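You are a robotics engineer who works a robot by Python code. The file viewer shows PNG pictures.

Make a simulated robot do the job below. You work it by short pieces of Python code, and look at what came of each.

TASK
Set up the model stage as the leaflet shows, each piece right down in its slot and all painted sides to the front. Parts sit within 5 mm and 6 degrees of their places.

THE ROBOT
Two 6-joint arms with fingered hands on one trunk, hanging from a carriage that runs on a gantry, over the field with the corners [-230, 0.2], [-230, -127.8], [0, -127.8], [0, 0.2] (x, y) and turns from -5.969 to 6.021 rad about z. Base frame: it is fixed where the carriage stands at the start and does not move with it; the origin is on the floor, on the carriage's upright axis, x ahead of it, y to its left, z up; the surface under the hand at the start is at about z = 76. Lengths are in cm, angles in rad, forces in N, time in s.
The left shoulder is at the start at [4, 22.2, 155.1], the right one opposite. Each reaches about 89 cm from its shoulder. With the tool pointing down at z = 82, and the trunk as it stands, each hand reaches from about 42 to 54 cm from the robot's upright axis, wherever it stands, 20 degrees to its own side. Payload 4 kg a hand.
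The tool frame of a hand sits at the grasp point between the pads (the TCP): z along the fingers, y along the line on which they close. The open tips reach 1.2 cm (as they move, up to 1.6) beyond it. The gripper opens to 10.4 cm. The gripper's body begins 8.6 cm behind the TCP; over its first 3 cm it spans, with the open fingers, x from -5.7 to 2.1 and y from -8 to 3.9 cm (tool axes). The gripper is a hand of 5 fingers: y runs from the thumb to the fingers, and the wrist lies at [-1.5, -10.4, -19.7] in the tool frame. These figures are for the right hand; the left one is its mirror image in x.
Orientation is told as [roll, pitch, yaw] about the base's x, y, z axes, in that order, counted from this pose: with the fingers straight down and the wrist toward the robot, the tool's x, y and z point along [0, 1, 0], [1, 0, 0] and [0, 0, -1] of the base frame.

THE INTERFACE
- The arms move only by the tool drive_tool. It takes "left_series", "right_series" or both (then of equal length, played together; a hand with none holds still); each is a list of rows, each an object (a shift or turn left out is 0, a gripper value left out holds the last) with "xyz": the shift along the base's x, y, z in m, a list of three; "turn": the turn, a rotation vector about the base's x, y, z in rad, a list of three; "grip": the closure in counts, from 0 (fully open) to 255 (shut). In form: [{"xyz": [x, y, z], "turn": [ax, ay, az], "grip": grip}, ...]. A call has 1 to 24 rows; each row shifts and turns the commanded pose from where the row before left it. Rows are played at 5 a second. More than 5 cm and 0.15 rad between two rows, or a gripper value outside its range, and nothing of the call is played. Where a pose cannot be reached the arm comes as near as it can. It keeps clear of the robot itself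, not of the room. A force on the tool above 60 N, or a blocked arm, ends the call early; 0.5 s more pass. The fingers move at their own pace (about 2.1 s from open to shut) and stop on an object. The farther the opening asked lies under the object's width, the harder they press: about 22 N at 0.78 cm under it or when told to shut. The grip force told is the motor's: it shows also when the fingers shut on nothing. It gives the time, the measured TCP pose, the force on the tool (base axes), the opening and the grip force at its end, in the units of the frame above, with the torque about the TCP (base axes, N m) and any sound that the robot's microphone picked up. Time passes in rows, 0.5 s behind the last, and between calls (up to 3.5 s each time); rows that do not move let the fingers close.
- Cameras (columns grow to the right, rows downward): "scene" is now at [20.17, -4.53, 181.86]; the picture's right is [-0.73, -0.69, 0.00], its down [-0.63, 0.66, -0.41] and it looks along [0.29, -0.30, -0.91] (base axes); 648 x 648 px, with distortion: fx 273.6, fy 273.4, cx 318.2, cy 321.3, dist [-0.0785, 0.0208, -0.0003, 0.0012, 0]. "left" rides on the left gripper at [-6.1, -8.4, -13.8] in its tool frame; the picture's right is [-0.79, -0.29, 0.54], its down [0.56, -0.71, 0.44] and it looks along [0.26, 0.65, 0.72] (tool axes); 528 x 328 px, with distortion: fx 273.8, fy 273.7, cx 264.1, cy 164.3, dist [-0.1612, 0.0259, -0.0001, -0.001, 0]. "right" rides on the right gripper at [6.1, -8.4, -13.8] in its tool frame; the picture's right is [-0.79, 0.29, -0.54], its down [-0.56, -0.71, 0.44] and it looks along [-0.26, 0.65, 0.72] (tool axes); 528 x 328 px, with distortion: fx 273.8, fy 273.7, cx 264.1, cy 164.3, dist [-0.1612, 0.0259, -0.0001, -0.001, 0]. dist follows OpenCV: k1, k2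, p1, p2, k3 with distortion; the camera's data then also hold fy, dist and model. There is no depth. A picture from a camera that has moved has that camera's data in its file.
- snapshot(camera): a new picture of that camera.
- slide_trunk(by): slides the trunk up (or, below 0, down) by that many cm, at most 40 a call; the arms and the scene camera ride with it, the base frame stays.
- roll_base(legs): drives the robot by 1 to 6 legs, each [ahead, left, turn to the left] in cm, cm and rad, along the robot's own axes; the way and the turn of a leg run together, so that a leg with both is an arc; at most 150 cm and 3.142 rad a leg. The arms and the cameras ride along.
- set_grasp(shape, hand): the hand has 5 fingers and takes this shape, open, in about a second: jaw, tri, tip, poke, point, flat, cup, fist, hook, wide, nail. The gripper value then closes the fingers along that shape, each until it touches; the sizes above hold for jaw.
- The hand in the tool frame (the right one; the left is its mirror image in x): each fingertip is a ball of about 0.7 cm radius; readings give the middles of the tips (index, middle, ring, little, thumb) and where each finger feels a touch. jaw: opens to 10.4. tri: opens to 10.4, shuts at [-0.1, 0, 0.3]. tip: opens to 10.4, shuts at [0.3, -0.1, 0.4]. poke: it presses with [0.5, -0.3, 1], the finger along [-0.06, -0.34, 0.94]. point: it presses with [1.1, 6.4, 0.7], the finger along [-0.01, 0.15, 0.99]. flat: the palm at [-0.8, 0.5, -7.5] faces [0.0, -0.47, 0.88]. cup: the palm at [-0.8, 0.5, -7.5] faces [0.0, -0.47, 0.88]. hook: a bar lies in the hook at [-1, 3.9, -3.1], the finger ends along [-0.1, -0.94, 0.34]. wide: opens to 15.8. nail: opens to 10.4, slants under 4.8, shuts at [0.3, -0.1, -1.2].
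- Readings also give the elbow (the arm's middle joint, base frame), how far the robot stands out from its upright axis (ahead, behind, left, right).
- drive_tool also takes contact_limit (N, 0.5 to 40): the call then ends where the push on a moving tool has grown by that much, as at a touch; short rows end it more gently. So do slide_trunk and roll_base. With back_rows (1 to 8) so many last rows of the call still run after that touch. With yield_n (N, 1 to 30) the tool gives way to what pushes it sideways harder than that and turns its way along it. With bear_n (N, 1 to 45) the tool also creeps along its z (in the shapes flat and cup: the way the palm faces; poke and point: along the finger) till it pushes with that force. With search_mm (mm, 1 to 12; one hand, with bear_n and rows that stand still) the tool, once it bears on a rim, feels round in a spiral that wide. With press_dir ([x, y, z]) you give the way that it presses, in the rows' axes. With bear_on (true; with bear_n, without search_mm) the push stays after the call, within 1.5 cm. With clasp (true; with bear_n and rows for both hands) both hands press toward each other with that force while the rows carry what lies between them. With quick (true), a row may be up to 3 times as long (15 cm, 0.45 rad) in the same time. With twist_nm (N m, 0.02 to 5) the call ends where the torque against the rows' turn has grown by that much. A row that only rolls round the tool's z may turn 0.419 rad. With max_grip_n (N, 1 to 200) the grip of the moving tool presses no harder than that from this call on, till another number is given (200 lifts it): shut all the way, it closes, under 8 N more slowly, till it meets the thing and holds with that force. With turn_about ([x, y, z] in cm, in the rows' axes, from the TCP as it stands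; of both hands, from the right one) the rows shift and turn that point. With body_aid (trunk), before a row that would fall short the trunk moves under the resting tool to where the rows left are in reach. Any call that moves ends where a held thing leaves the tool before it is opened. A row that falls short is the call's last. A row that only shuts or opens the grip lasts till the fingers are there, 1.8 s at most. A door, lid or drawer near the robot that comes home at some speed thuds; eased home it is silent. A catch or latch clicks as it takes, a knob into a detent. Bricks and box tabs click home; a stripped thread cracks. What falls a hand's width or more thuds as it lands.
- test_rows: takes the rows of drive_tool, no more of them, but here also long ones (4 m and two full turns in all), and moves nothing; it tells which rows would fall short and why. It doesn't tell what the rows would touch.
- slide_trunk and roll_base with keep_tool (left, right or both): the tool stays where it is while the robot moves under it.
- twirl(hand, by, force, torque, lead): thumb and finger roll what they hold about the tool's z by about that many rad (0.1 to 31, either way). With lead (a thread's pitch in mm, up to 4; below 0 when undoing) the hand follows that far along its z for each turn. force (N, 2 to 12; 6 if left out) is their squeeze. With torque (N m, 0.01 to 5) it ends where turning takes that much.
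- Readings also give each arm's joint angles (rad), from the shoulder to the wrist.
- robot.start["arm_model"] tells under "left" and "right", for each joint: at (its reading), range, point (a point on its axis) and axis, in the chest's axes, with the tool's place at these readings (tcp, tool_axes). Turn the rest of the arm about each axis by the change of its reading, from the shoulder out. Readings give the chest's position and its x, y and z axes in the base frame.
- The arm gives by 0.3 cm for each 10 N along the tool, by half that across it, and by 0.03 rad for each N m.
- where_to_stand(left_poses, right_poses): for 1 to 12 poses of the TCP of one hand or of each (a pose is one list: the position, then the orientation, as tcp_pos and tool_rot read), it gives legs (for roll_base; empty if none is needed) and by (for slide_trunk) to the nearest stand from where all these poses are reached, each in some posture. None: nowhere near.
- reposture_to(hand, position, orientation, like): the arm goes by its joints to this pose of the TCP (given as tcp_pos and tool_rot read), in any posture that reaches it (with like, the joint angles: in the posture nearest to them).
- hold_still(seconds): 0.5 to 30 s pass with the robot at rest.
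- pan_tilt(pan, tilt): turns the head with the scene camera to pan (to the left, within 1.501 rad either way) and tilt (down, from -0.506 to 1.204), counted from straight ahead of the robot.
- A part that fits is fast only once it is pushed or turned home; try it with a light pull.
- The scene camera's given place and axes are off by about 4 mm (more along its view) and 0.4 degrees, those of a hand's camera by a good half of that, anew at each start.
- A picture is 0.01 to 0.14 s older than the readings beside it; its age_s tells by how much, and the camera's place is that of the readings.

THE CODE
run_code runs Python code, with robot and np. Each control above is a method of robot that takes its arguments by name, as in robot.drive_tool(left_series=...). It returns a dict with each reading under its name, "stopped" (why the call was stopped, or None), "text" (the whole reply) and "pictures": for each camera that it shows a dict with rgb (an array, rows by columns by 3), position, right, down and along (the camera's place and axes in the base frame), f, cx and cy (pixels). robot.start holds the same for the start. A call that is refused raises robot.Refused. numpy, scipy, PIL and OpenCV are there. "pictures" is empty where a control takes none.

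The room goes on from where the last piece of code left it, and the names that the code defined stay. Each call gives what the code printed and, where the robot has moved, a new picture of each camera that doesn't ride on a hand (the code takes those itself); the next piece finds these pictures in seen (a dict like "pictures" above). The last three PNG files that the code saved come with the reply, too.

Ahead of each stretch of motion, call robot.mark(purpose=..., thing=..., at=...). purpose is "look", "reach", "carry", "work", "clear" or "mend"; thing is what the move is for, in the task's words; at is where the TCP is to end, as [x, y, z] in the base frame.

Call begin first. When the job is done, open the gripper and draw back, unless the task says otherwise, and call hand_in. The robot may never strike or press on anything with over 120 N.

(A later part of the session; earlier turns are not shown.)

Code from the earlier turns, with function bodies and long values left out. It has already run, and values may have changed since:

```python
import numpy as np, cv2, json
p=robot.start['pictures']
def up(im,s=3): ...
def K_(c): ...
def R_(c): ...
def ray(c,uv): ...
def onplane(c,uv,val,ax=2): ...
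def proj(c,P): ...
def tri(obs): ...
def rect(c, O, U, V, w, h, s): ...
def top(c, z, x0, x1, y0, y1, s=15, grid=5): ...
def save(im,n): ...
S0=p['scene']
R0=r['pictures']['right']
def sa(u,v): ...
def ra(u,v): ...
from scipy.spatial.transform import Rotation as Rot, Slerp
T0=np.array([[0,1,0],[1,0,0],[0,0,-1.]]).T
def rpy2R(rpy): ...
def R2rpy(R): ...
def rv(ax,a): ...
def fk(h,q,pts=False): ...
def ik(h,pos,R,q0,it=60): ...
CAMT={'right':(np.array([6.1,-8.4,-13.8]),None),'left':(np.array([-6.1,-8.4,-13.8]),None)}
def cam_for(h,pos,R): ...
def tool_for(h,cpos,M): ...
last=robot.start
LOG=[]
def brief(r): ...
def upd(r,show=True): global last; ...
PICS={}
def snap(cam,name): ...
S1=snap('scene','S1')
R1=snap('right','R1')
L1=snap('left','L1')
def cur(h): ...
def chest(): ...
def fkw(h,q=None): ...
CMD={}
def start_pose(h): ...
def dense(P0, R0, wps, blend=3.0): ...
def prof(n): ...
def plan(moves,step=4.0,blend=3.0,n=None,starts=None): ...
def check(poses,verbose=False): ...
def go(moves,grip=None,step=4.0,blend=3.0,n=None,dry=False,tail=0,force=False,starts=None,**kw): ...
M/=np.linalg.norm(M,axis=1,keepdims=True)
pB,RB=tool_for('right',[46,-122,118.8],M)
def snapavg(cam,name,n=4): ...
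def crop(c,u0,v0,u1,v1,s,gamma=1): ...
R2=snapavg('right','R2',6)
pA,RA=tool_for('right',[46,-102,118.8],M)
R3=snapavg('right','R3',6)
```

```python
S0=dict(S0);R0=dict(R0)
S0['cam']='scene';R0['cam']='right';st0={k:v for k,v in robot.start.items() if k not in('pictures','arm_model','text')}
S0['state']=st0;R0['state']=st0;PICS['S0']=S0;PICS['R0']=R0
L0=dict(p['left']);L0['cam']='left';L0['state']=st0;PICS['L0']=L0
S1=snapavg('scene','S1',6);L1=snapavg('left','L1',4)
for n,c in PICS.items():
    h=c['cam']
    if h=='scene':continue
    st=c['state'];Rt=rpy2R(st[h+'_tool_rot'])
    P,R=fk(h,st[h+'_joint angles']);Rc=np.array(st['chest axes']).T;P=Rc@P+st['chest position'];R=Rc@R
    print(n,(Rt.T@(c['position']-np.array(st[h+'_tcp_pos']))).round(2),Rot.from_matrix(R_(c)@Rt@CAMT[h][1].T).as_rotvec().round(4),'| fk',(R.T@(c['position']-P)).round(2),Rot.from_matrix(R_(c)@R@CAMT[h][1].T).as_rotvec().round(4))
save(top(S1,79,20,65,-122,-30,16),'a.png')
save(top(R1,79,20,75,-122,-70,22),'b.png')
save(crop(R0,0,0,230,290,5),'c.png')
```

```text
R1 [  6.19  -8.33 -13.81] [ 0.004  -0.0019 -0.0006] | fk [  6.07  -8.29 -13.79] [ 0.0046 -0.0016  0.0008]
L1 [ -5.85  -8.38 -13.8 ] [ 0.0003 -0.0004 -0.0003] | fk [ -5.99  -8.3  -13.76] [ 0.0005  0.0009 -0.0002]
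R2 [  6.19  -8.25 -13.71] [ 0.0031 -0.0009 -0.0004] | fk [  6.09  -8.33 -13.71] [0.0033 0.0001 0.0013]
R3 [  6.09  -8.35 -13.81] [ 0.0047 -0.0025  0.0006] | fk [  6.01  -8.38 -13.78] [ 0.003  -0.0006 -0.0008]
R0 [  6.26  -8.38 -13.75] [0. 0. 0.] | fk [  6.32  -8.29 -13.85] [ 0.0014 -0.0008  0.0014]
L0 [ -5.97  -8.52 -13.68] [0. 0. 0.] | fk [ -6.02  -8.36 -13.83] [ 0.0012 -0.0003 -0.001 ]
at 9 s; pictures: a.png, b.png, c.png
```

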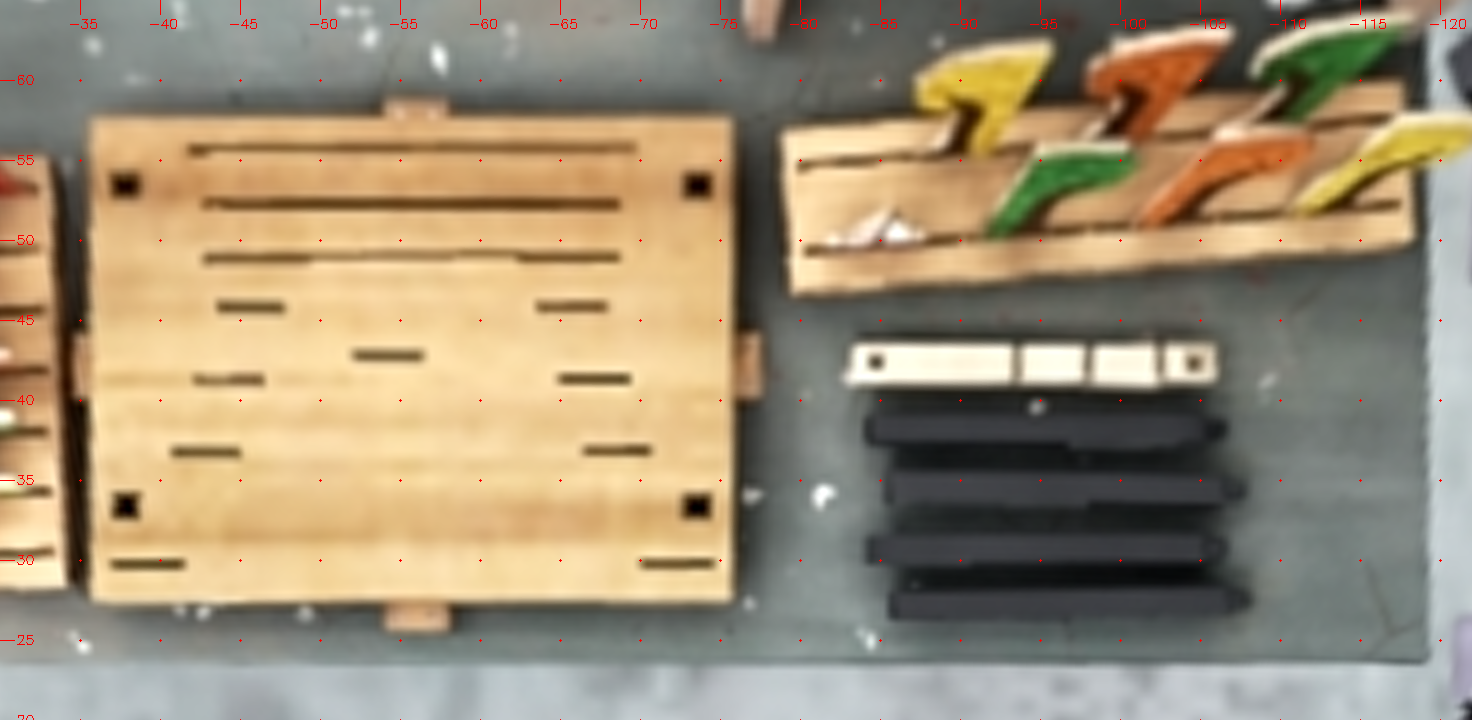

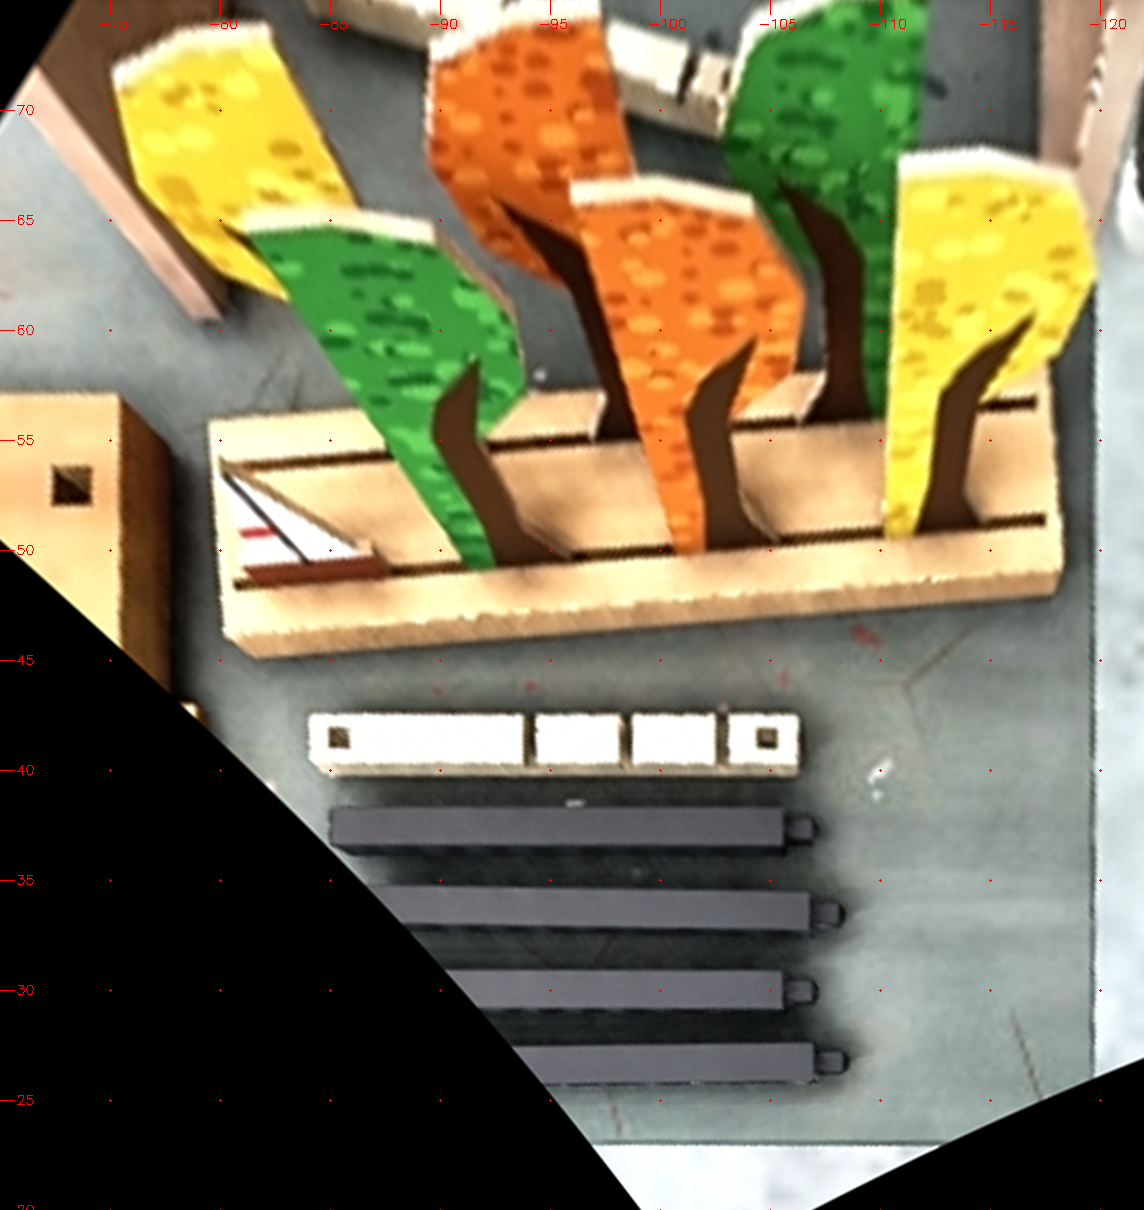

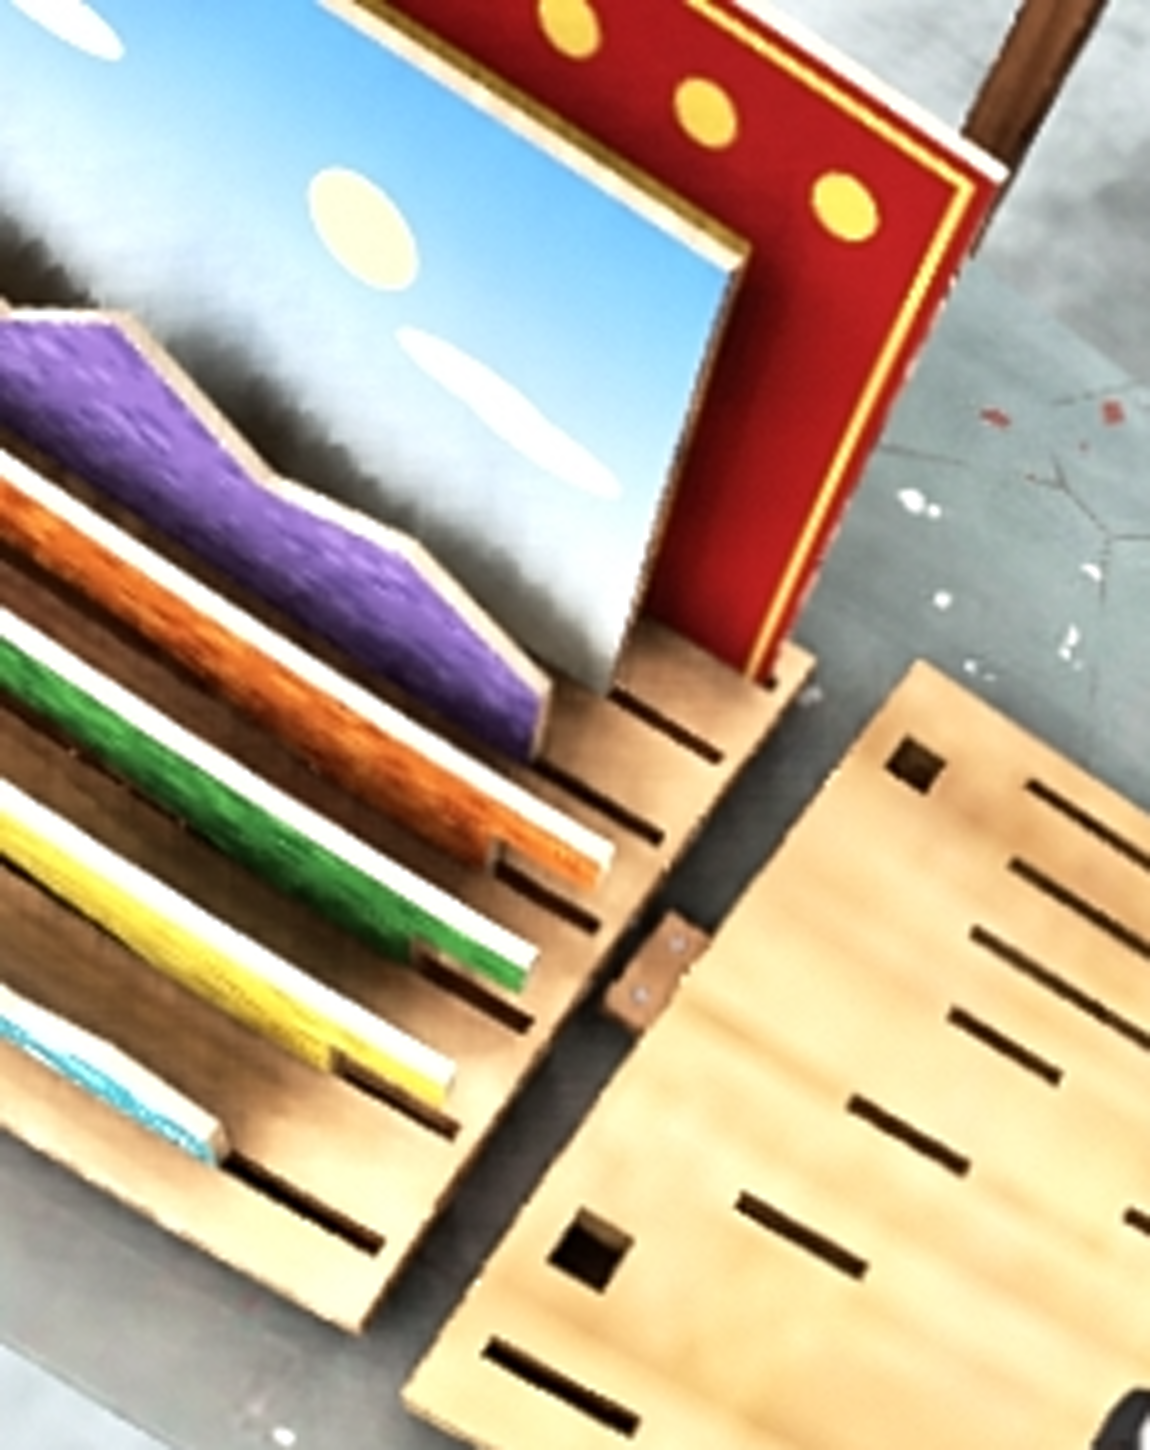

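```python
from scipy import ndimage as ndi
FEAT={'hBL':(53.4,-37.8,1.8,1.8),'hBR':(53.4,-73.5,1.8,1.8),'hFL':(33.4,-37.8,1.8,1.8),'hFR':(33.4,-73.5,1.8,1.8),
'sky':(55.7,-55.7,.6,28),'mnt':(52.3,-55.65,.6,26),'wat':(48.9,-55.65,.6,26),
'oL':(45.8,-45.65,.6,4.4),'oR':(45.8,-65.7,.6,4.4),'boat':(42.8,-54.2,.6,4.4),'yL':(41.3,-44.3,.6,4.4),'yR':(41.3,-67.1,.6,4.4),
'gL':(36.8,-42.85,.6,4.4),'gR':(36.8,-68.5,.6,4.4),'pL':(29.7,-39.25,.6,4.5),'pR':(29.7,-72.2,.6,4.5)}
ZS=79.0
def blob(c,x,y,wx,wy,z,mg=1.3,s=25,thr=0.22):
    im=rect(c,[x+wx/2+mg,y+wy/2+mg,z],[0,-1,0],[-1,0,0],wy+2*mg,wx+2*mg,s)
    g=im[...,0].astype(float)*0.6+im[...,1]*0.4
    bg=np.percentile(g,70);dk=g.min()
    d=(bg-g)/(bg-dk+1e-6)
    if wx>1: m=d>0.25
    else: m=d>0.45
    lab,n=ndi.label(m)
    if n==0:return None,im
    sz=ndi.sum(m,lab,range(1,n+1));k=np.argmax(sz)+1;m=lab==k
    jj,ii=np.nonzero(m)
    edge=ii.min()==0 or jj.min()==0 or ii.max()==m.shape[1]-1 or jj.max()==m.shape[0]-1
    X=x+wx/2+mg-jj.mean()/s;Y=y+wy/2+mg-ii.mean()/s
    ex=np.sqrt(12)*jj.std()/s;ey=np.sqrt(12)*ii.std()/s
    return (X,Y,ex,ey,edge),im
OBS={}
def detect(name,feats,add=True,cam=None):
    c=cam or cal(name)
    for f in feats:
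        x,y,wx,wy=FEAT[f]
        uv=proj(c,[[x+a*wx/2,y+b*wy/2,ZS] for a in(-1,1) for b in(-1,1)])
        H,W=c['rgb'].shape[:2]
        if uv.min()<3 or uv[:,0].max()>W-4 or uv[:,1].max()>H-4: continue
        b,_=blob(c,x,y,wx,wy,ZS)
        good=b is not None and not b[4] and abs(b[3]-wy)<0.6 and abs(b[2]-wx)<0.45
        if good:
            print(name,f,'d %.2f %.2f size %.2f %.2f'%(b[0]-x,b[1]-y,b[2],b[3]))
            if add:OBS[(name,f)]=proj(c,[b[0],b[1],ZS])
MOUNT={k:np.zeros(6) for k in('scene','left','right')};PERT={}
def apply6(c,m):
    c=dict(c);R=R_(c);c['position']=np.array(c['position'],float)+R.T@m[:3]
    R2=Rot.from_rotvec(m[3:]).as_matrix()@R;c['right'],c['down'],c['along']=R2;return c
def cal(name,pert=True):
    c=PICS[name] if isinstance(name,str) else name
    m=MOUNT[c['cam']]+(PERT.get(name,0) if pert and isinstance(name,str) else 0)
    return apply6(c,m)
for n in ('S0','S1','R0','L1','R1'): detect(n,FEAT)
```

```text
S0 hBL d -0.07 -0.67 size 1.85 2.05
S0 hBR d -0.07 -0.73 size 1.92 2.20
S0 hFL d -0.17 -0.61 size 1.84 1.85
S0 sky d -0.10 -0.47 size 0.78 28.39
S0 oL d -0.10 -0.57 size 0.76 4.12
S0 boat d -0.11 -0.67 size 0.76 4.12
S0 yL d -0.12 -0.45 size 0.70 4.42
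S0 gL d -0.14 -0.60 size 0.70 4.08
S0 pL d -0.07 -0.54 size 0.67 4.35
S1 hBL d 0.04 -0.05 size 1.82 2.14
S1 hBR d -0.00 -0.09 size 1.85 2.09
S1 hFL d -0.02 -0.06 size 1.81 1.81
S1 hFR d -0.06 -0.01 size 1.72 2.03
S1 sky d 0.08 -0.46 size 0.66 27.77
S1 mnt d -0.00 -0.44 size 0.82 25.76
S1 oL d 0.01 0.05 size 0.78 4.15
S1 oR d 0.04 -0.07 size 0.76 4.31
S1 boat d -0.01 -0.05 size 0.75 4.27
S1 yL d -0.04 -0.09 size 0.71 4.44
S1 yR d 0.03 -0.04 size 0.72 4.35
S1 gL d -0.05 0.01 size 0.70 4.23
S1 gR d 0.06 -0.18 size 0.66 4.13
S1 pL d 0.05 -0.00 size 0.68 4.49
S1 pR d 0.08 -0.15 size 0.69 4.46
R0 hBL d -0.35 0.29 size 1.91 1.91
R0 hFL d -0.57 0.27 size 1.87 1.85
R0 oL d -0.42 0.28 size 0.58 4.46
R0 boat d -0.44 0.26 size 0.56 4.32
R0 yL d -0.47 0.33 size 0.59 4.43
R0 gL d -0.52 0.28 size 0.59 4.37
R0 gR d -0.50 0.03 size 0.58 4.34
R0 pL d -0.50 0.38 size 0.58 4.63
L1 hBL d -0.65 -0.34 size 1.85 1.89
R1 hBR d -0.49 0.25 size 1.86 1.88
at 9 s; pictures: none, as the robot has not moved
```

```python
def front(c,x0,y0,yaw,ya,yb,za,zb,s=25,grid=2,lean=0):
    # plane through (x0,y0) ; direction to the right = (sin yaw,-cos yaw); ya>yb are y values
    U=np.array([np.sin(yaw),-np.cos(yaw),0]);O=np.array([x0,y0,zb])+U*(y0-ya)/np.cos(yaw)
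    O[0]+=lean*(zb-79)
    im=rect(c,O,U/np.cos(yaw),[-lean,0,-1],ya-yb,zb-za,s).copy()
    for z in np.arange(np.ceil(za/grid)*grid,zb,grid):
        v=int((zb-z)*s);cv2.line(im,(0,v),(10,v),(255,0,255),1);cv2.putText(im,'%g'%z,(12,v+4),0,0.42,(255,0,255),1)
    for y in np.arange(np.ceil(yb/grid)*grid,ya,grid):
        u=int((ya-y)*s);cv2.line(im,(u,0),(u,10),(255,0,255),1);cv2.putText(im,'%g'%y,(u-12,24),0,0.42,(255,0,255),1)
        for z in np.arange(np.ceil(za/grid)*grid,zb,grid): cv2.circle(im,(u,int((zb-z)*s)),1,(255,0,255),-1)
    return im
a=front(R0,48.5-.25,-12.6,0.03,4,-34,76,104,20);b=front(R0,52.3-.25,-12.6,0.03,4,-34,76,104,20)
save(np.hstack([a,b]),'a.png')
ims=[front(R0,x-.25,-12.6,0.03,4,-34,76,90,20) for x in (44.75,40.9,33.25,29.5)]
save(np.vstack([np.hstack(ims[:2]),np.hstack(ims[2:])]),'b.png')
save(np.hstack([top(S0,78.4,24,66,-38,12,15),top(S1,78.4,24,66,-38,12,15)]),'c.png')
```

```text
at 9 s; pictures: a.png, b.png, c.png
```

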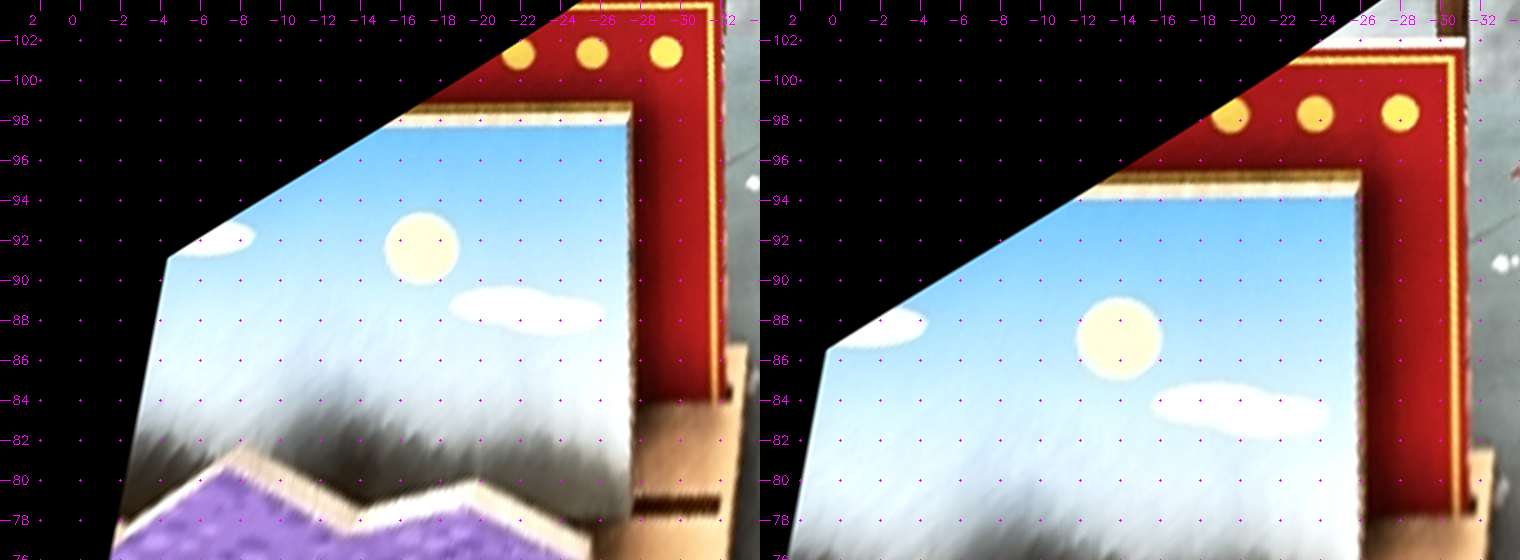

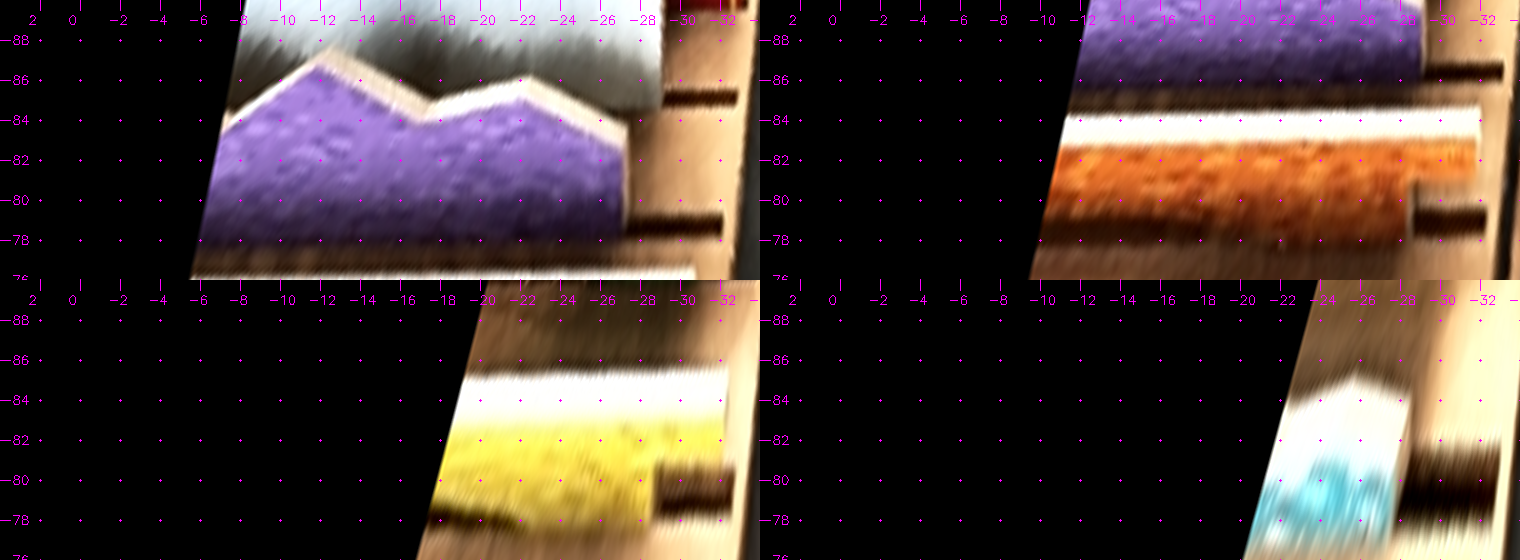

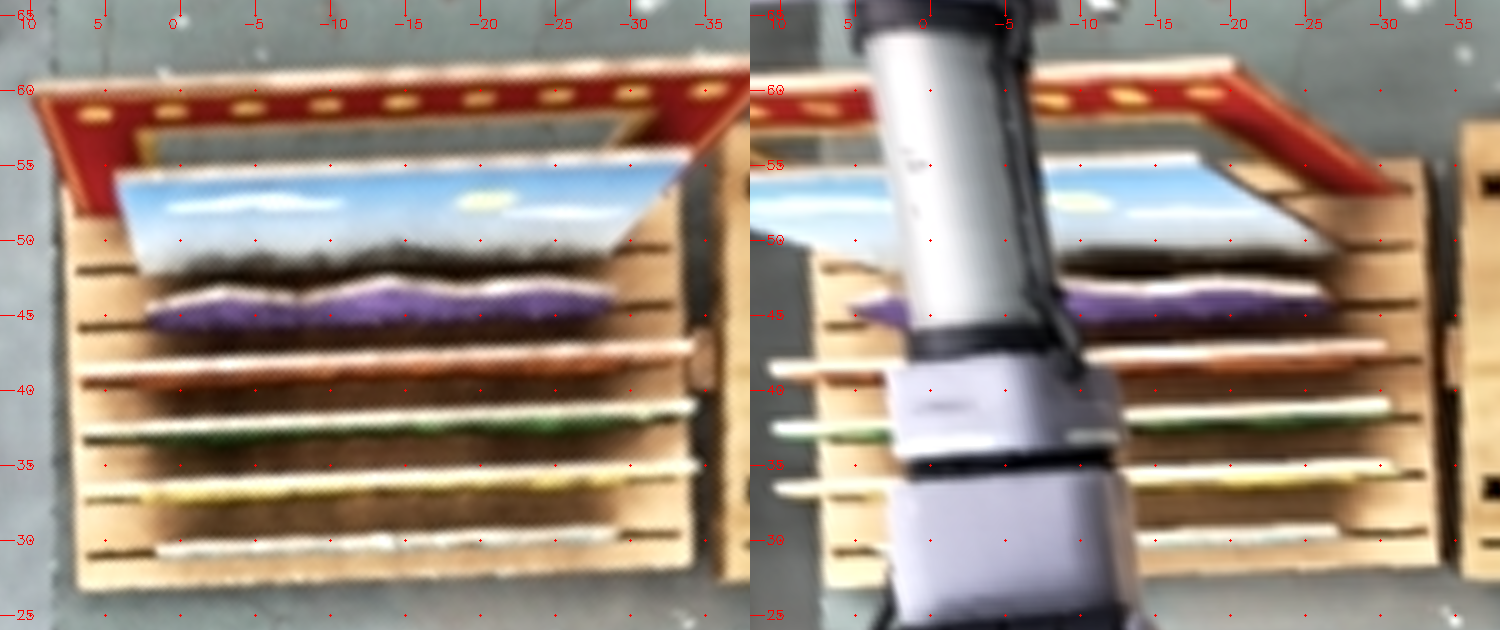

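```python
def reach(h,P,rpy,base,cz,yaw=0,q0=None):
    Rc=rv([0,0,1],yaw);R=rpy2R(rpy) if len(np.shape(rpy))==1 else rpy
    q,e,mg=ik(h,Rc.T@(np.array(P)-np.array([base[0],base[1],cz])),Rc.T@R,q0 if q0 is not None else [0.2,0.4,0,1.4,0.3,-1,0],150)
    return q,e,mg
for cz in (155,150,146,142):
    print(cz)
    for P,rpy in [((48.5,-12.3,97),(0,-.14,.03)),((55.3,-55.5,103),(0,0,0)),((55.3,-55.5,98),(0,0,0)),((44.75,-12,85.5),(0,0,0.03)),((52,-55.5,86),(0,-.14,0)),((29.5,-12.5,80),(0,0,.03)),((48.5,-55.5,81),(0,-.1,0))]:
        q,e,mg=reach('left',P,rpy,(-0.26,-70.5),cz);print('  ',P,q.round(2),round(e,2),round(mg,2))
    q,e,mg=reach('right',(37,-90,101),(0,0,0.4),(-0.26,-70.5),cz);print('  R',q.round(2),round(e,2),round(mg,2))
c=cam_for('right',[37,-90,101],rpy2R([0,0,.4]))
print(proj(c,[[55.3,-41,79],[55.3,-70,79],[55.3,-55,100],[29,-37,79],[29,-74,79],[48,-12,98]]).round())
```

```text
155
   (48.5, -12.3, 97) [ 0.16  0.64  0.    1.03  1.06 -0.56 -0.56] 0.01 0.99
   (55.3, -55.5, 103) [ 0.21 -0.29  0.    1.42 -0.32 -0.99  0.05] 0.01 0.11
   (55.3, -55.5, 98) [ 0.22 -0.26  0.    1.24 -0.32 -0.83  0.11] 0.01 0.14
   (44.75, -12, 85.5) [ 0.37  0.53  0.    0.51  1.24 -0.5  -1.  ] 2.92 0.47
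   (52, -55.5, 86) [ 0.21 -0.16  0.    0.67 -1.02 -0.16  0.93] 0.01 0.24
   (29.5, -12.5, 80) [ 0.04  0.6   0.    0.6   1.8  -0.45 -1.43] 2.01 0.56
   (48.5, -55.5, 81) [ 0.26 -0.    0.    0.48 -2.66 -0.01  2.66] 0.01 0.2
  R [-0.28 -0.14  0.    1.99  0.17 -1.13 -0.5 ] 0.0 0.26
150
   (48.5, -12.3, 97) [ 0.05  0.72  0.    1.25  0.96 -0.62 -0.31] 0.0 1.12
   (55.3, -55.5, 103) [ 0.23 -0.32  0.    1.56 -0.33 -1.14  0.  ] 0.0 0.08
   (55.3, -55.5, 98) [ 0.21 -0.29  0.    1.42 -0.32 -0.99  0.05] 0.01 0.11
   (44.75, -12, 85.5) [ 0.3   0.58  0.    0.68  1.12 -0.59 -0.81] 0.0 0.65
   (52, -55.5, 86) [ 0.11 -0.23  0.    1.07 -0.45 -0.42  0.27] 0.0 0.17
   (29.5, -12.5, 80) [-0.15  0.65  0.    0.94  1.48 -0.43 -0.95] 0.0 0.9
   (48.5, -55.5, 81) [ 0.1  -0.2   0.    0.89 -0.62 -0.28  0.48] 0.0 0.2
  R [-0.27 -0.17  0.    2.14  0.13 -1.29 -0.49] 0.0 0.24
146
   (48.5, -12.3, 97) [-0.01  0.8   0.    1.39  0.93 -0.65 -0.16] 0.0 1.12
   (55.3, -55.5, 103) [ 0.26 -0.35  0.    1.65 -0.34 -1.25 -0.03] 0.0 0.05
   (55.3, -55.5, 98) [ 0.22 -0.32  0.    1.53 -0.32 -1.11  0.01] 0.0 0.08
   (44.75, -12, 85.5) [ 0.14  0.64  0.    0.99  0.98 -0.65 -0.51] 0.0 0.96
   (52, -55.5, 86) [ 0.07 -0.26  0.    1.28 -0.37 -0.57  0.14] 0.0 0.14
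   (29.5, -12.5, 80) [-0.31  0.71  0.    1.2   1.25 -0.4  -0.59] 0.0 0.85
   (48.5, -55.5, 81) [ 0.03 -0.24  0.    1.16 -0.42 -0.46  0.22] 0.0 0.16
  R [-0.24 -0.19  0.    2.24  0.11 -1.43 -0.49] 0.01 0.21
142
   (48.5, -12.3, 97) [-0.07  0.9   0.    1.51  0.92 -0.68 -0.03] 0.0 1.01
   (55.3, -55.5, 103) [ 0.3  -0.38  0.    1.73 -0.36 -1.37 -0.06] 0.0 0.02
   (55.3, -55.5, 98) [ 0.25 -0.35  0.    1.63 -0.34 -1.23 -0.02] 0.0 0.06
   (44.75, -12, 85.5) [ 0.05  0.71  0.    1.19  0.93 -0.71 -0.33] 0.0 1.11
   (52, -55.5, 86) [ 0.04 -0.3   0.    1.44 -0.34 -0.7   0.06] 0.0 0.11
   (29.5, -12.5, 80) [-0.44  0.8   0.    1.38  1.09 -0.37 -0.3 ] 0.0 0.71
   (48.5, -55.5, 81) [-0.01 -0.28  0.    1.35 -0.36 -0.6   0.1 ] 0.0 0.13
  R [-0.18 -0.22  0.    2.34  0.08 -1.57 -0.48] 0.0 0.18
[[ 1.02e+02 -6.00e+00]
 [ 1.83e+02  1.04e+02]
 [ 1.77e+02 -7.10e+01]
 [-1.05e+02 -2.40e+01]
 [ 3.30e+01  2.00e+02]
 [-1.00e+04 -1.00e+04]]
at 9 s; pictures: none, as the robot has not moved
```

```python
for P,rpy in [((40,-86,103),(0.4,-0.3,0.4)),((40,-86,103),(0.6,-0.3,0.4)),((42,-82,103),(0.6,-0.3,0.3)),((42,-84,104),(0.7,-0.3,0.5))]:
    c=cam_for('right',P,rpy2R(rpy))
    print(P,rpy,c['position'].round(),proj(c,[[55.3,-41,79],[55.3,-70,79],[55.3,-55,100],[55.3,-55,106],[42,-55,79],[48,-12,98]]).round().tolist())
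    for cz in (155,146):
        q,e,mg=reach('right',P,rpy,(-0.26,-70.5),cz);print('  R',q.round(2),round(e,2),round(mg,2))
go({'left':[((48.3,-12.3,104),rpy2R((0,0,0.03))),((55.3,-55.5,104),T0),((55.3,-55.5,98),T0)]},dry=True)
```

```text
(40, -86, 103) (0.4, -0.3, 0.4) [ 28. -90. 115.] [[116.0, 143.0], [205.0, 221.0], [161.0, 73.0], [165.0, 35.0], [88.0, 203.0], [32.0, 26.0]]
  R [-0.26  0.11  0.    1.93  0.89 -0.95 -0.51] 0.0 0.51
  R [-0.26  0.14  0.    2.19  0.79 -1.12 -0.27] 0.0 0.32
(40, -86, 103) (0.6, -0.3, 0.4) [ 30. -93. 115.] [[147.0, 171.0], [236.0, 236.0], [176.0, 99.0], [174.0, 63.0], [124.0, 230.0], [59.0, 75.0]]
  R [-0.2   0.23  0.    1.82  1.19 -0.98 -0.52] 0.0 0.63
  R [-0.23  0.29  0.    2.1   1.09 -1.06 -0.23] 0.0 0.41
(42, -82, 103) (0.6, -0.3, 0.3) [ 31. -88. 115.] [[130.0, 187.0], [234.0, 255.0], [161.0, 110.0], [157.0, 70.0], [111.0, 257.0], [26.0, 85.0]]
  R [-0.19  0.05  0.    1.82  0.98 -0.95 -0.46] 0.0 0.45
  R [-0.2   0.05  0.    2.1   0.84 -1.12 -0.21] 0.0 0.41
(42, -84, 104) (0.7, -0.3, 0.5) [ 33. -93. 115.] [[180.0, 189.0], [264.0, 258.0], [201.0, 119.0], [198.0, 83.0], [154.0, 249.0], [97.0, 97.0]]
  R [-0.06  0.21  0.    1.68  1.3  -1.14 -0.56] 0.01 0.62
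  R [-0.08  0.27  0.    1.97  1.24 -1.21 -0.28] 0.0 0.54
 check left n 20 min margin 0.13 max err 0.01 max dq 0.12 q_end [ 0.22 -0.25  0.    1.24 -0.32 -0.83  0.12]
left hand would fall short: row 17, 18 (row 17: the arm would meet the robot's body; short by 2.1 cm and 0.0 rad; no clear posture reaches the last pose from here; it does with the tool turned by [-0.192, -0.192, 0.0] rad about the base axes; with body_aid the robot looks for a place from which the rows are in reach)
left fingertips at the last pose, as now bent (base frame): [[61.1, -56.4, 97.7], [61.2, -54.3, 97.6], [61.2, -52.2, 98.0], [60.8, -49.8, 99.8], [49.4, -55.3, 97.8]]
at 9 s; pictures: scene
```

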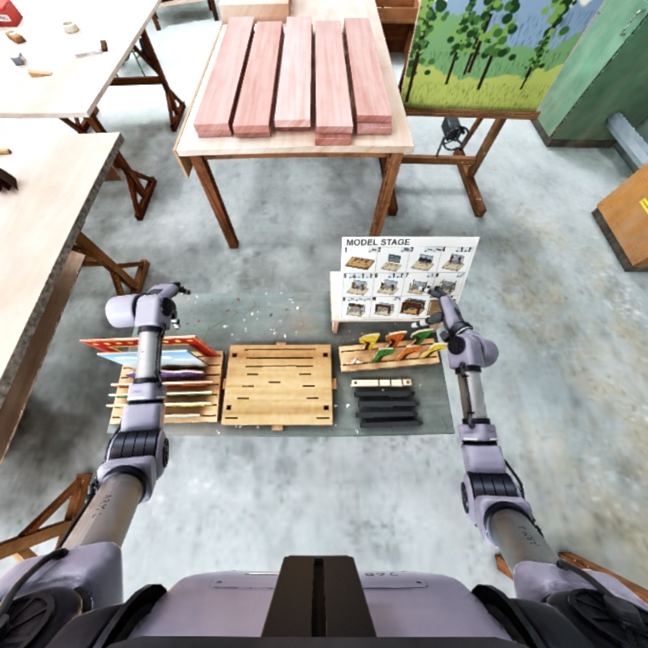

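```python
PL=[((48.5,-12.3,97),(0,-.14,.03)),((55.3,-55.5,103),(0,0,0)),((55.3,-55.5,98),(0,0,0)),((44.75,-12,85.5),(0,0,0.03)),((52,-55.5,86),(0,-.14,0)),((29.5,-12.5,80),(0,0,.03)),((48.5,-55.5,81),(0,-.1,0))]
for by in (-75,-78):
  for cz in (144,140,136):
    print(by,cz)
    for P,rpy in PL:
        q,e,mg=reach('left',P,rpy,(-0.26,by),cz);print('  ',P,q.round(2),round(e,2),round(mg,2))
print(robot.where_to_stand(left_poses=[list(P)+list(r_) for P,r_ in PL])['text'])
```

```text
-75 144
   (48.5, -12.3, 97) [ 0.05  0.89  0.    1.29  1.11 -0.67 -0.31] 0.0 1.2
   (55.3, -55.5, 103) [ 0.28 -0.23  0.    1.73 -0.22 -1.36 -0.04] 0.01 0.17
   (55.3, -55.5, 98) [ 0.23 -0.21  0.    1.62 -0.21 -1.21 -0.01] 0.0 0.19
   (44.75, -12, 85.5) [ 0.24  0.71  0.    0.85  1.13 -0.7  -0.68] 0.0 0.81
   (52, -55.5, 86) [ 0.05 -0.18  0.    1.41 -0.21 -0.67  0.05] 0.0 0.22
   (29.5, -12.5, 80) [-0.27  0.81  0.    1.1   1.5  -0.45 -0.78] 0.0 0.89
   (48.5, -55.5, 81) [-0.   -0.17  0.    1.31 -0.23 -0.57  0.08] 0.0 0.23
-75 140
   (48.5, -12.3, 97) [-0.02  0.98  0.    1.4   1.11 -0.68 -0.17] 0.0 1.11
   (55.3, -55.5, 103) [ 0.32 -0.25  0.    1.8  -0.24 -1.47 -0.06] 0.0 0.15
   (55.3, -55.5, 98) [ 0.26 -0.23  0.    1.71 -0.22 -1.33 -0.03] 0.01 0.17
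   (44.75, -12, 85.5) [ 0.12  0.78  0.    1.08  1.09 -0.74 -0.47] 0.0 1.04
   (52, -55.5, 86) [ 0.04 -0.2   0.    1.56 -0.2  -0.8   0.  ] 0.0 0.2
   (29.5, -12.5, 80) [-0.42  0.91  0.    1.3   1.39 -0.39 -0.51] 0.0 0.73
   (48.5, -55.5, 81) [-0.03 -0.19  0.    1.48 -0.21 -0.7   0.03] 0.0 0.21
-75 136
   (48.5, -12.3, 97) [-0.08  1.1   0.    1.5   1.14 -0.67 -0.05] 0.0 1.01
   (55.3, -55.5, 103) [ 0.39 -0.27  0.    1.85 -0.26 -1.58 -0.07] 0.0 0.14
   (55.3, -55.5, 98) [ 0.31 -0.25  0.    1.78 -0.24 -1.44 -0.05] 0.0 0.15
   (44.75, -12, 85.5) [ 0.03  0.87  0.    1.24  1.08 -0.77 -0.32] 0.0 1.18
   (52, -55.5, 86) [ 0.04 -0.22  0.    1.68 -0.2  -0.93 -0.03] 0.0 0.18
   (29.5, -12.5, 80) [-0.58  1.05  0.    1.46  1.3  -0.3  -0.24] 0.0 0.57
   (48.5, -55.5, 81) [-0.04 -0.21  0.    1.63 -0.2  -0.84 -0.02] 0.0 0.19
-78 144
   (48.5, -12.3, 97) [ 0.13  0.9   0.    1.14  1.23 -0.7  -0.47] 0.0 1.11
   (55.3, -55.5, 103) [ 0.27 -0.14  0.    1.75 -0.14 -1.38 -0.03] 0.0 0.26
   (55.3, -55.5, 98) [ 0.23 -0.13  0.    1.64 -0.13 -1.23 -0.01] 0.0 0.27
   (44.75, -12, 85.5) [ 0.5   0.72  0.    0.45  1.27 -0.73 -1.03] 0.01 0.41
   (52, -55.5, 86) [ 0.05 -0.11  0.    1.43 -0.13 -0.69  0.02] 0.0 0.29
   (29.5, -12.5, 80) [-0.15  0.83  0.    0.9   1.69 -0.53 -1.03] 0.0 0.87
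   (48.5, -55.5, 81) [-0.   -0.1   0.    1.33 -0.14 -0.58  0.04] 0.0 0.3
-78 140
   (48.5, -12.3, 97) [ 0.06  0.99  0.    1.27  1.23 -0.71 -0.33] 0.0 1.22
   (55.3, -55.5, 103) [ 0.32 -0.15  0.    1.82 -0.15 -1.49 -0.04] 0.01 0.25
   (55.3, -55.5, 98) [ 0.26 -0.14  0.    1.73 -0.13 -1.35 -0.02] 0.0 0.26
   (44.75, -12, 85.5) [ 0.24  0.79  0.    0.89  1.18 -0.76 -0.66] 0.01 0.85
   (52, -55.5, 86) [ 0.03 -0.12  0.    1.57 -0.12 -0.82 -0.  ] 0.0 0.28
   (29.5, -12.5, 80) [-0.33  0.93  0.    1.16  1.61 -0.45 -0.75] 0.01 0.82
   (48.5, -55.5, 81) [-0.03 -0.12  0.    1.5  -0.12 -0.72  0.01] 0.0 0.29
-78 136
   (48.5, -12.3, 97) [-0.    1.09  0.    1.38  1.25 -0.71 -0.22] 0.0 1.14
   (55.3, -55.5, 103) [ 0.39 -0.16  0.    1.87 -0.16 -1.61 -0.05] 0.0 0.24
   (55.3, -55.5, 98) [ 0.31 -0.15  0.    1.8  -0.14 -1.47 -0.03] 0.0 0.25
   (44.75, -12, 85.5) [ 0.13  0.87  0.    1.09  1.17 -0.79 -0.48] 0.0 1.05
   (52, -55.5, 86) [ 0.04 -0.14  0.    1.7  -0.12 -0.95 -0.02] 0.0 0.26
   (29.5, -12.5, 80) [-0.5   1.07  0.    1.34  1.59 -0.36 -0.54] 0.01 0.65
   (48.5, -55.5, 81) [-0.04 -0.13  0.    1.64 -0.12 -0.85 -0.01] 0.0 0.27
legs: [[0.0, 0.0, -0.262]]
by: -10.0
at 9 s; pictures: scene
```

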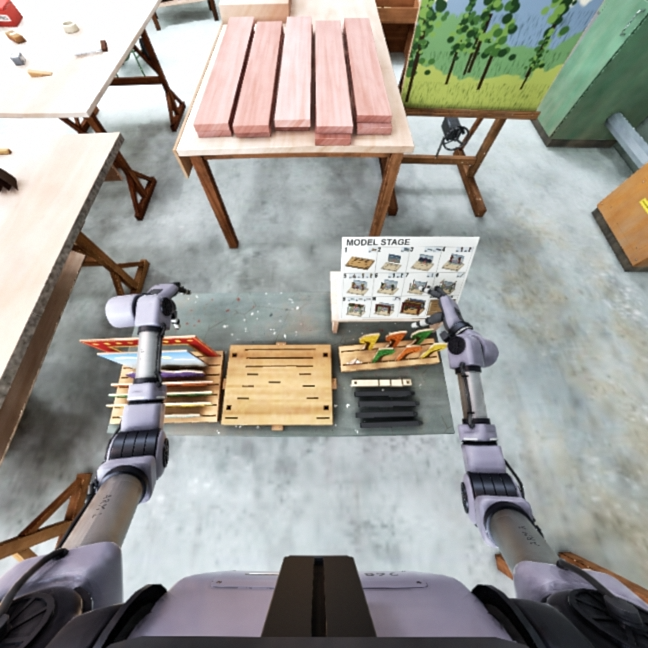

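```python
PR=((43,-88,104),(0.6,-0.3,0.4))
print(reach('right',PR[0],PR[1],(-0.26,-78),141),reach('right',cur('right')[0],cur('right')[1],(-0.26,-78),141),reach('left',cur('left')[0],cur('left')[1],(-0.26,-78),141))
robot.mark(purpose='reach',thing='sky backdrop',at=[47.5,-12.3,105])
upd(robot.slide_trunk(by=-14,keep_tool='both'))
upd(robot.roll_base(legs=[[0,-7.5,0]],keep_tool='both'))
upd(robot.set_grasp(shape='tri',hand='left'))
print(last['left_fingertips'])
go({'left':[((46.5,-12.3,106),rpy2R((0,-0.12,0.03)))],'right':[(PR[0],rpy2R(PR[1]))]},dry=True)
```

```text
(array([-0.08305429,  0.02626218,  0.        ,  2.18759982,  0.84407166,
       -1.32818728, -0.12813075]), np.float64(3.1421942801471716e-05), np.float64(0.32567018198010267)) (array([ 0.13548948,  0.16286314,  0.        ,  1.91625881,  0.43108469,
       -0.91857715,  0.48926926]), np.float64(0.005632470684957857), np.float64(0.5642931414147339)) (array([ 0.49123553,  0.58860372,  0.        ,  1.46757374,  0.60326305,
       -1.3306889 , -0.0636236 ]), np.float64(2.9010675440889663e-05), np.float64(0.6764410983687432))
t 12.1 stopped=None base [-0.02, -70.51, 0.0] chest [-0.18, -70.61, 141.09]
 left pos [59.28, -28.43, 107.05] rot [0.0, -0.002, -0.005] F [0.0, 0.5, -0.8] T [-0.03, -0.03, -0.01] w 10.36 gf 0.0
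 right pos [58.96, -101.98, 107.47] rot [0.691, -0.3, -0.314] F [1.0, 0.1, 0.5] T [-0.03, -0.03, -0.02] w 10.38 gf 0.1
t 14.5 stopped=None base [-0.41, -78.08, -0.002] chest [-0.12, -78.02, 141.19]
 left pos [59.28, -28.27, 107.09] rot [0.0, 0.0, -0.005] F [0.1, 0.6, 0.6] T [-0.02, 0.0, -0.02] w 10.36 gf 0.0
 right pos [58.98, -101.92, 107.26] rot [0.691, -0.3, -0.314] F [0.1, -0.2, -0.3] T [0.02, -0.01, 0.05] w 10.38 gf 0.0
t 15.4 stopped=None base [-0.41, -78.09, -0.002] chest [-0.11, -78.03, 141.19]
 left pos [59.28, -28.29, 107.08] rot [0.0, 0.0, -0.005] F [-0.2, -0.4, 0.6] T [0.02, 0.02, 0.02] w 10.37 gf 0.1
 right pos [58.99, -101.91, 107.31] rot [0.691, -0.3, -0.314] F [0.5, -0.8, -1.1] T [-0.03, 0.03, 0.01] w 10.38 gf 0.1
[[-1.12, 5.81, 0.18], [1.0, 5.86, 0.43], [2.59, -0.67, -5.47], [4.25, -1.05, -5.6], [0.01, -5.93, 0.18]]
 check left n 8 min margin 0.71 max err 0.01 max dq 0.18 q_end [-0.35  1.43  0.    1.52  1.47 -0.45 -0.03]
 check right n 8 min margin 0.33 max err 0.00 max dq 0.10 q_end [-0.08  0.02  0.    2.18  0.84 -1.33 -0.14]
every row is in reach
left fingertips at the last pose, as now bent (base frame): [[52.4, -13.2, 106.5], [52.4, -11.1, 106.4], [45.1, -9.7, 111.3], [44.7, -8.1, 111.5], [40.7, -12.4, 105.1]]
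right fingertips at the last pose, as now bent (base frame): [[47.6, -84.9, 106.1], [48.7, -86.2, 104.9], [49.7, -87.9, 104.1], [50.5, -90.8, 104.1], [37.9, -90.0, 102.1]]
at 15 s; pictures: scene
```

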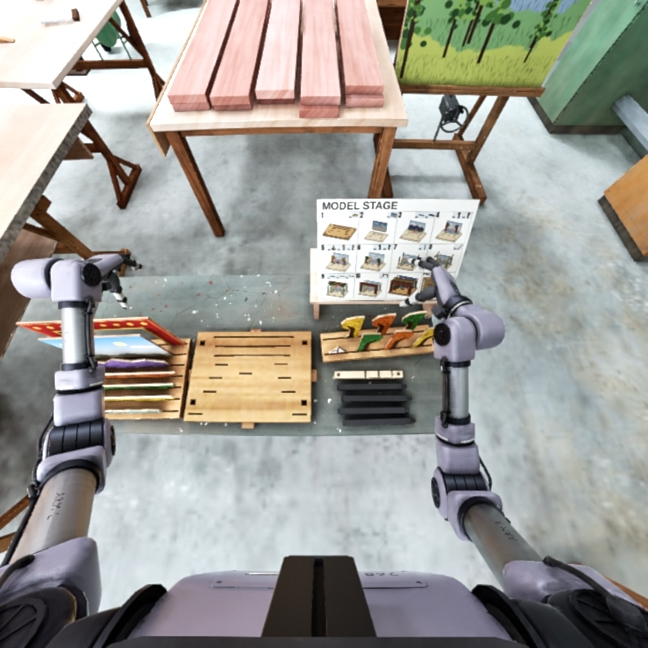

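```python
S2=snapavg('scene','S2',4)
go({'left':[((46.5,-12.3,106),rpy2R((0,-0.12,0.03)))],'right':[(PR[0],rpy2R(PR[1]))]},grip={'left':190})
print(last['left_fingertips'])
L2=snapavg('left','L2',3);R4=snapavg('right','R4',3)
up(L2['rgb']).save('a.png');up(R4['rgb']).save('b.png')
```

```text
check left n 8 min margin 0.71 max err 0.01 max dq 0.18 q_end [-0.35  1.43  0.    1.52  1.47 -0.45 -0.03]
 check right n 8 min margin 0.33 max err 0.00 max dq 0.10 q_end [-0.08  0.02  0.    2.18  0.84 -1.33 -0.14]
t 17.5 stopped=None base [-0.41, -78.09, -0.002] chest [-0.11, -78.04, 141.19]
 left pos [46.55, -12.19, 106.13] rot [0.0, -0.123, 0.032] F [0.1, 0.0, 0.6] T [-0.02, -0.03, -0.01] w 2.7 gf 0.1
 right pos [42.99, -87.85, 104.09] rot [0.6, -0.305, 0.401] F [1.2, -0.7, 0.3] T [-0.04, -0.02, 0.01] w 10.38 gf 0.1
  left joints allow a turn about the tool's z of: [0.0, 0.0]
  right joints allow a turn about the tool's z of: [0.349, -1.571]
  err left [0.05 0.11 0.13] [ 0.    -0.003  0.002] fk [ 0.13 -0.01  0.12]
  err right [-0.01  0.15  0.09] [ 0.002 -0.005  0.001] fk [0.09 0.02 0.08]
[[-0.78, 2.04, 0.37], [0.99, 2.01, 0.4], [2.54, -0.75, -5.69], [4.22, -1.05, -6.29], [0.01, -2.19, 0.37]]
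at 18 s; pictures: scene, a.png, b.png
```

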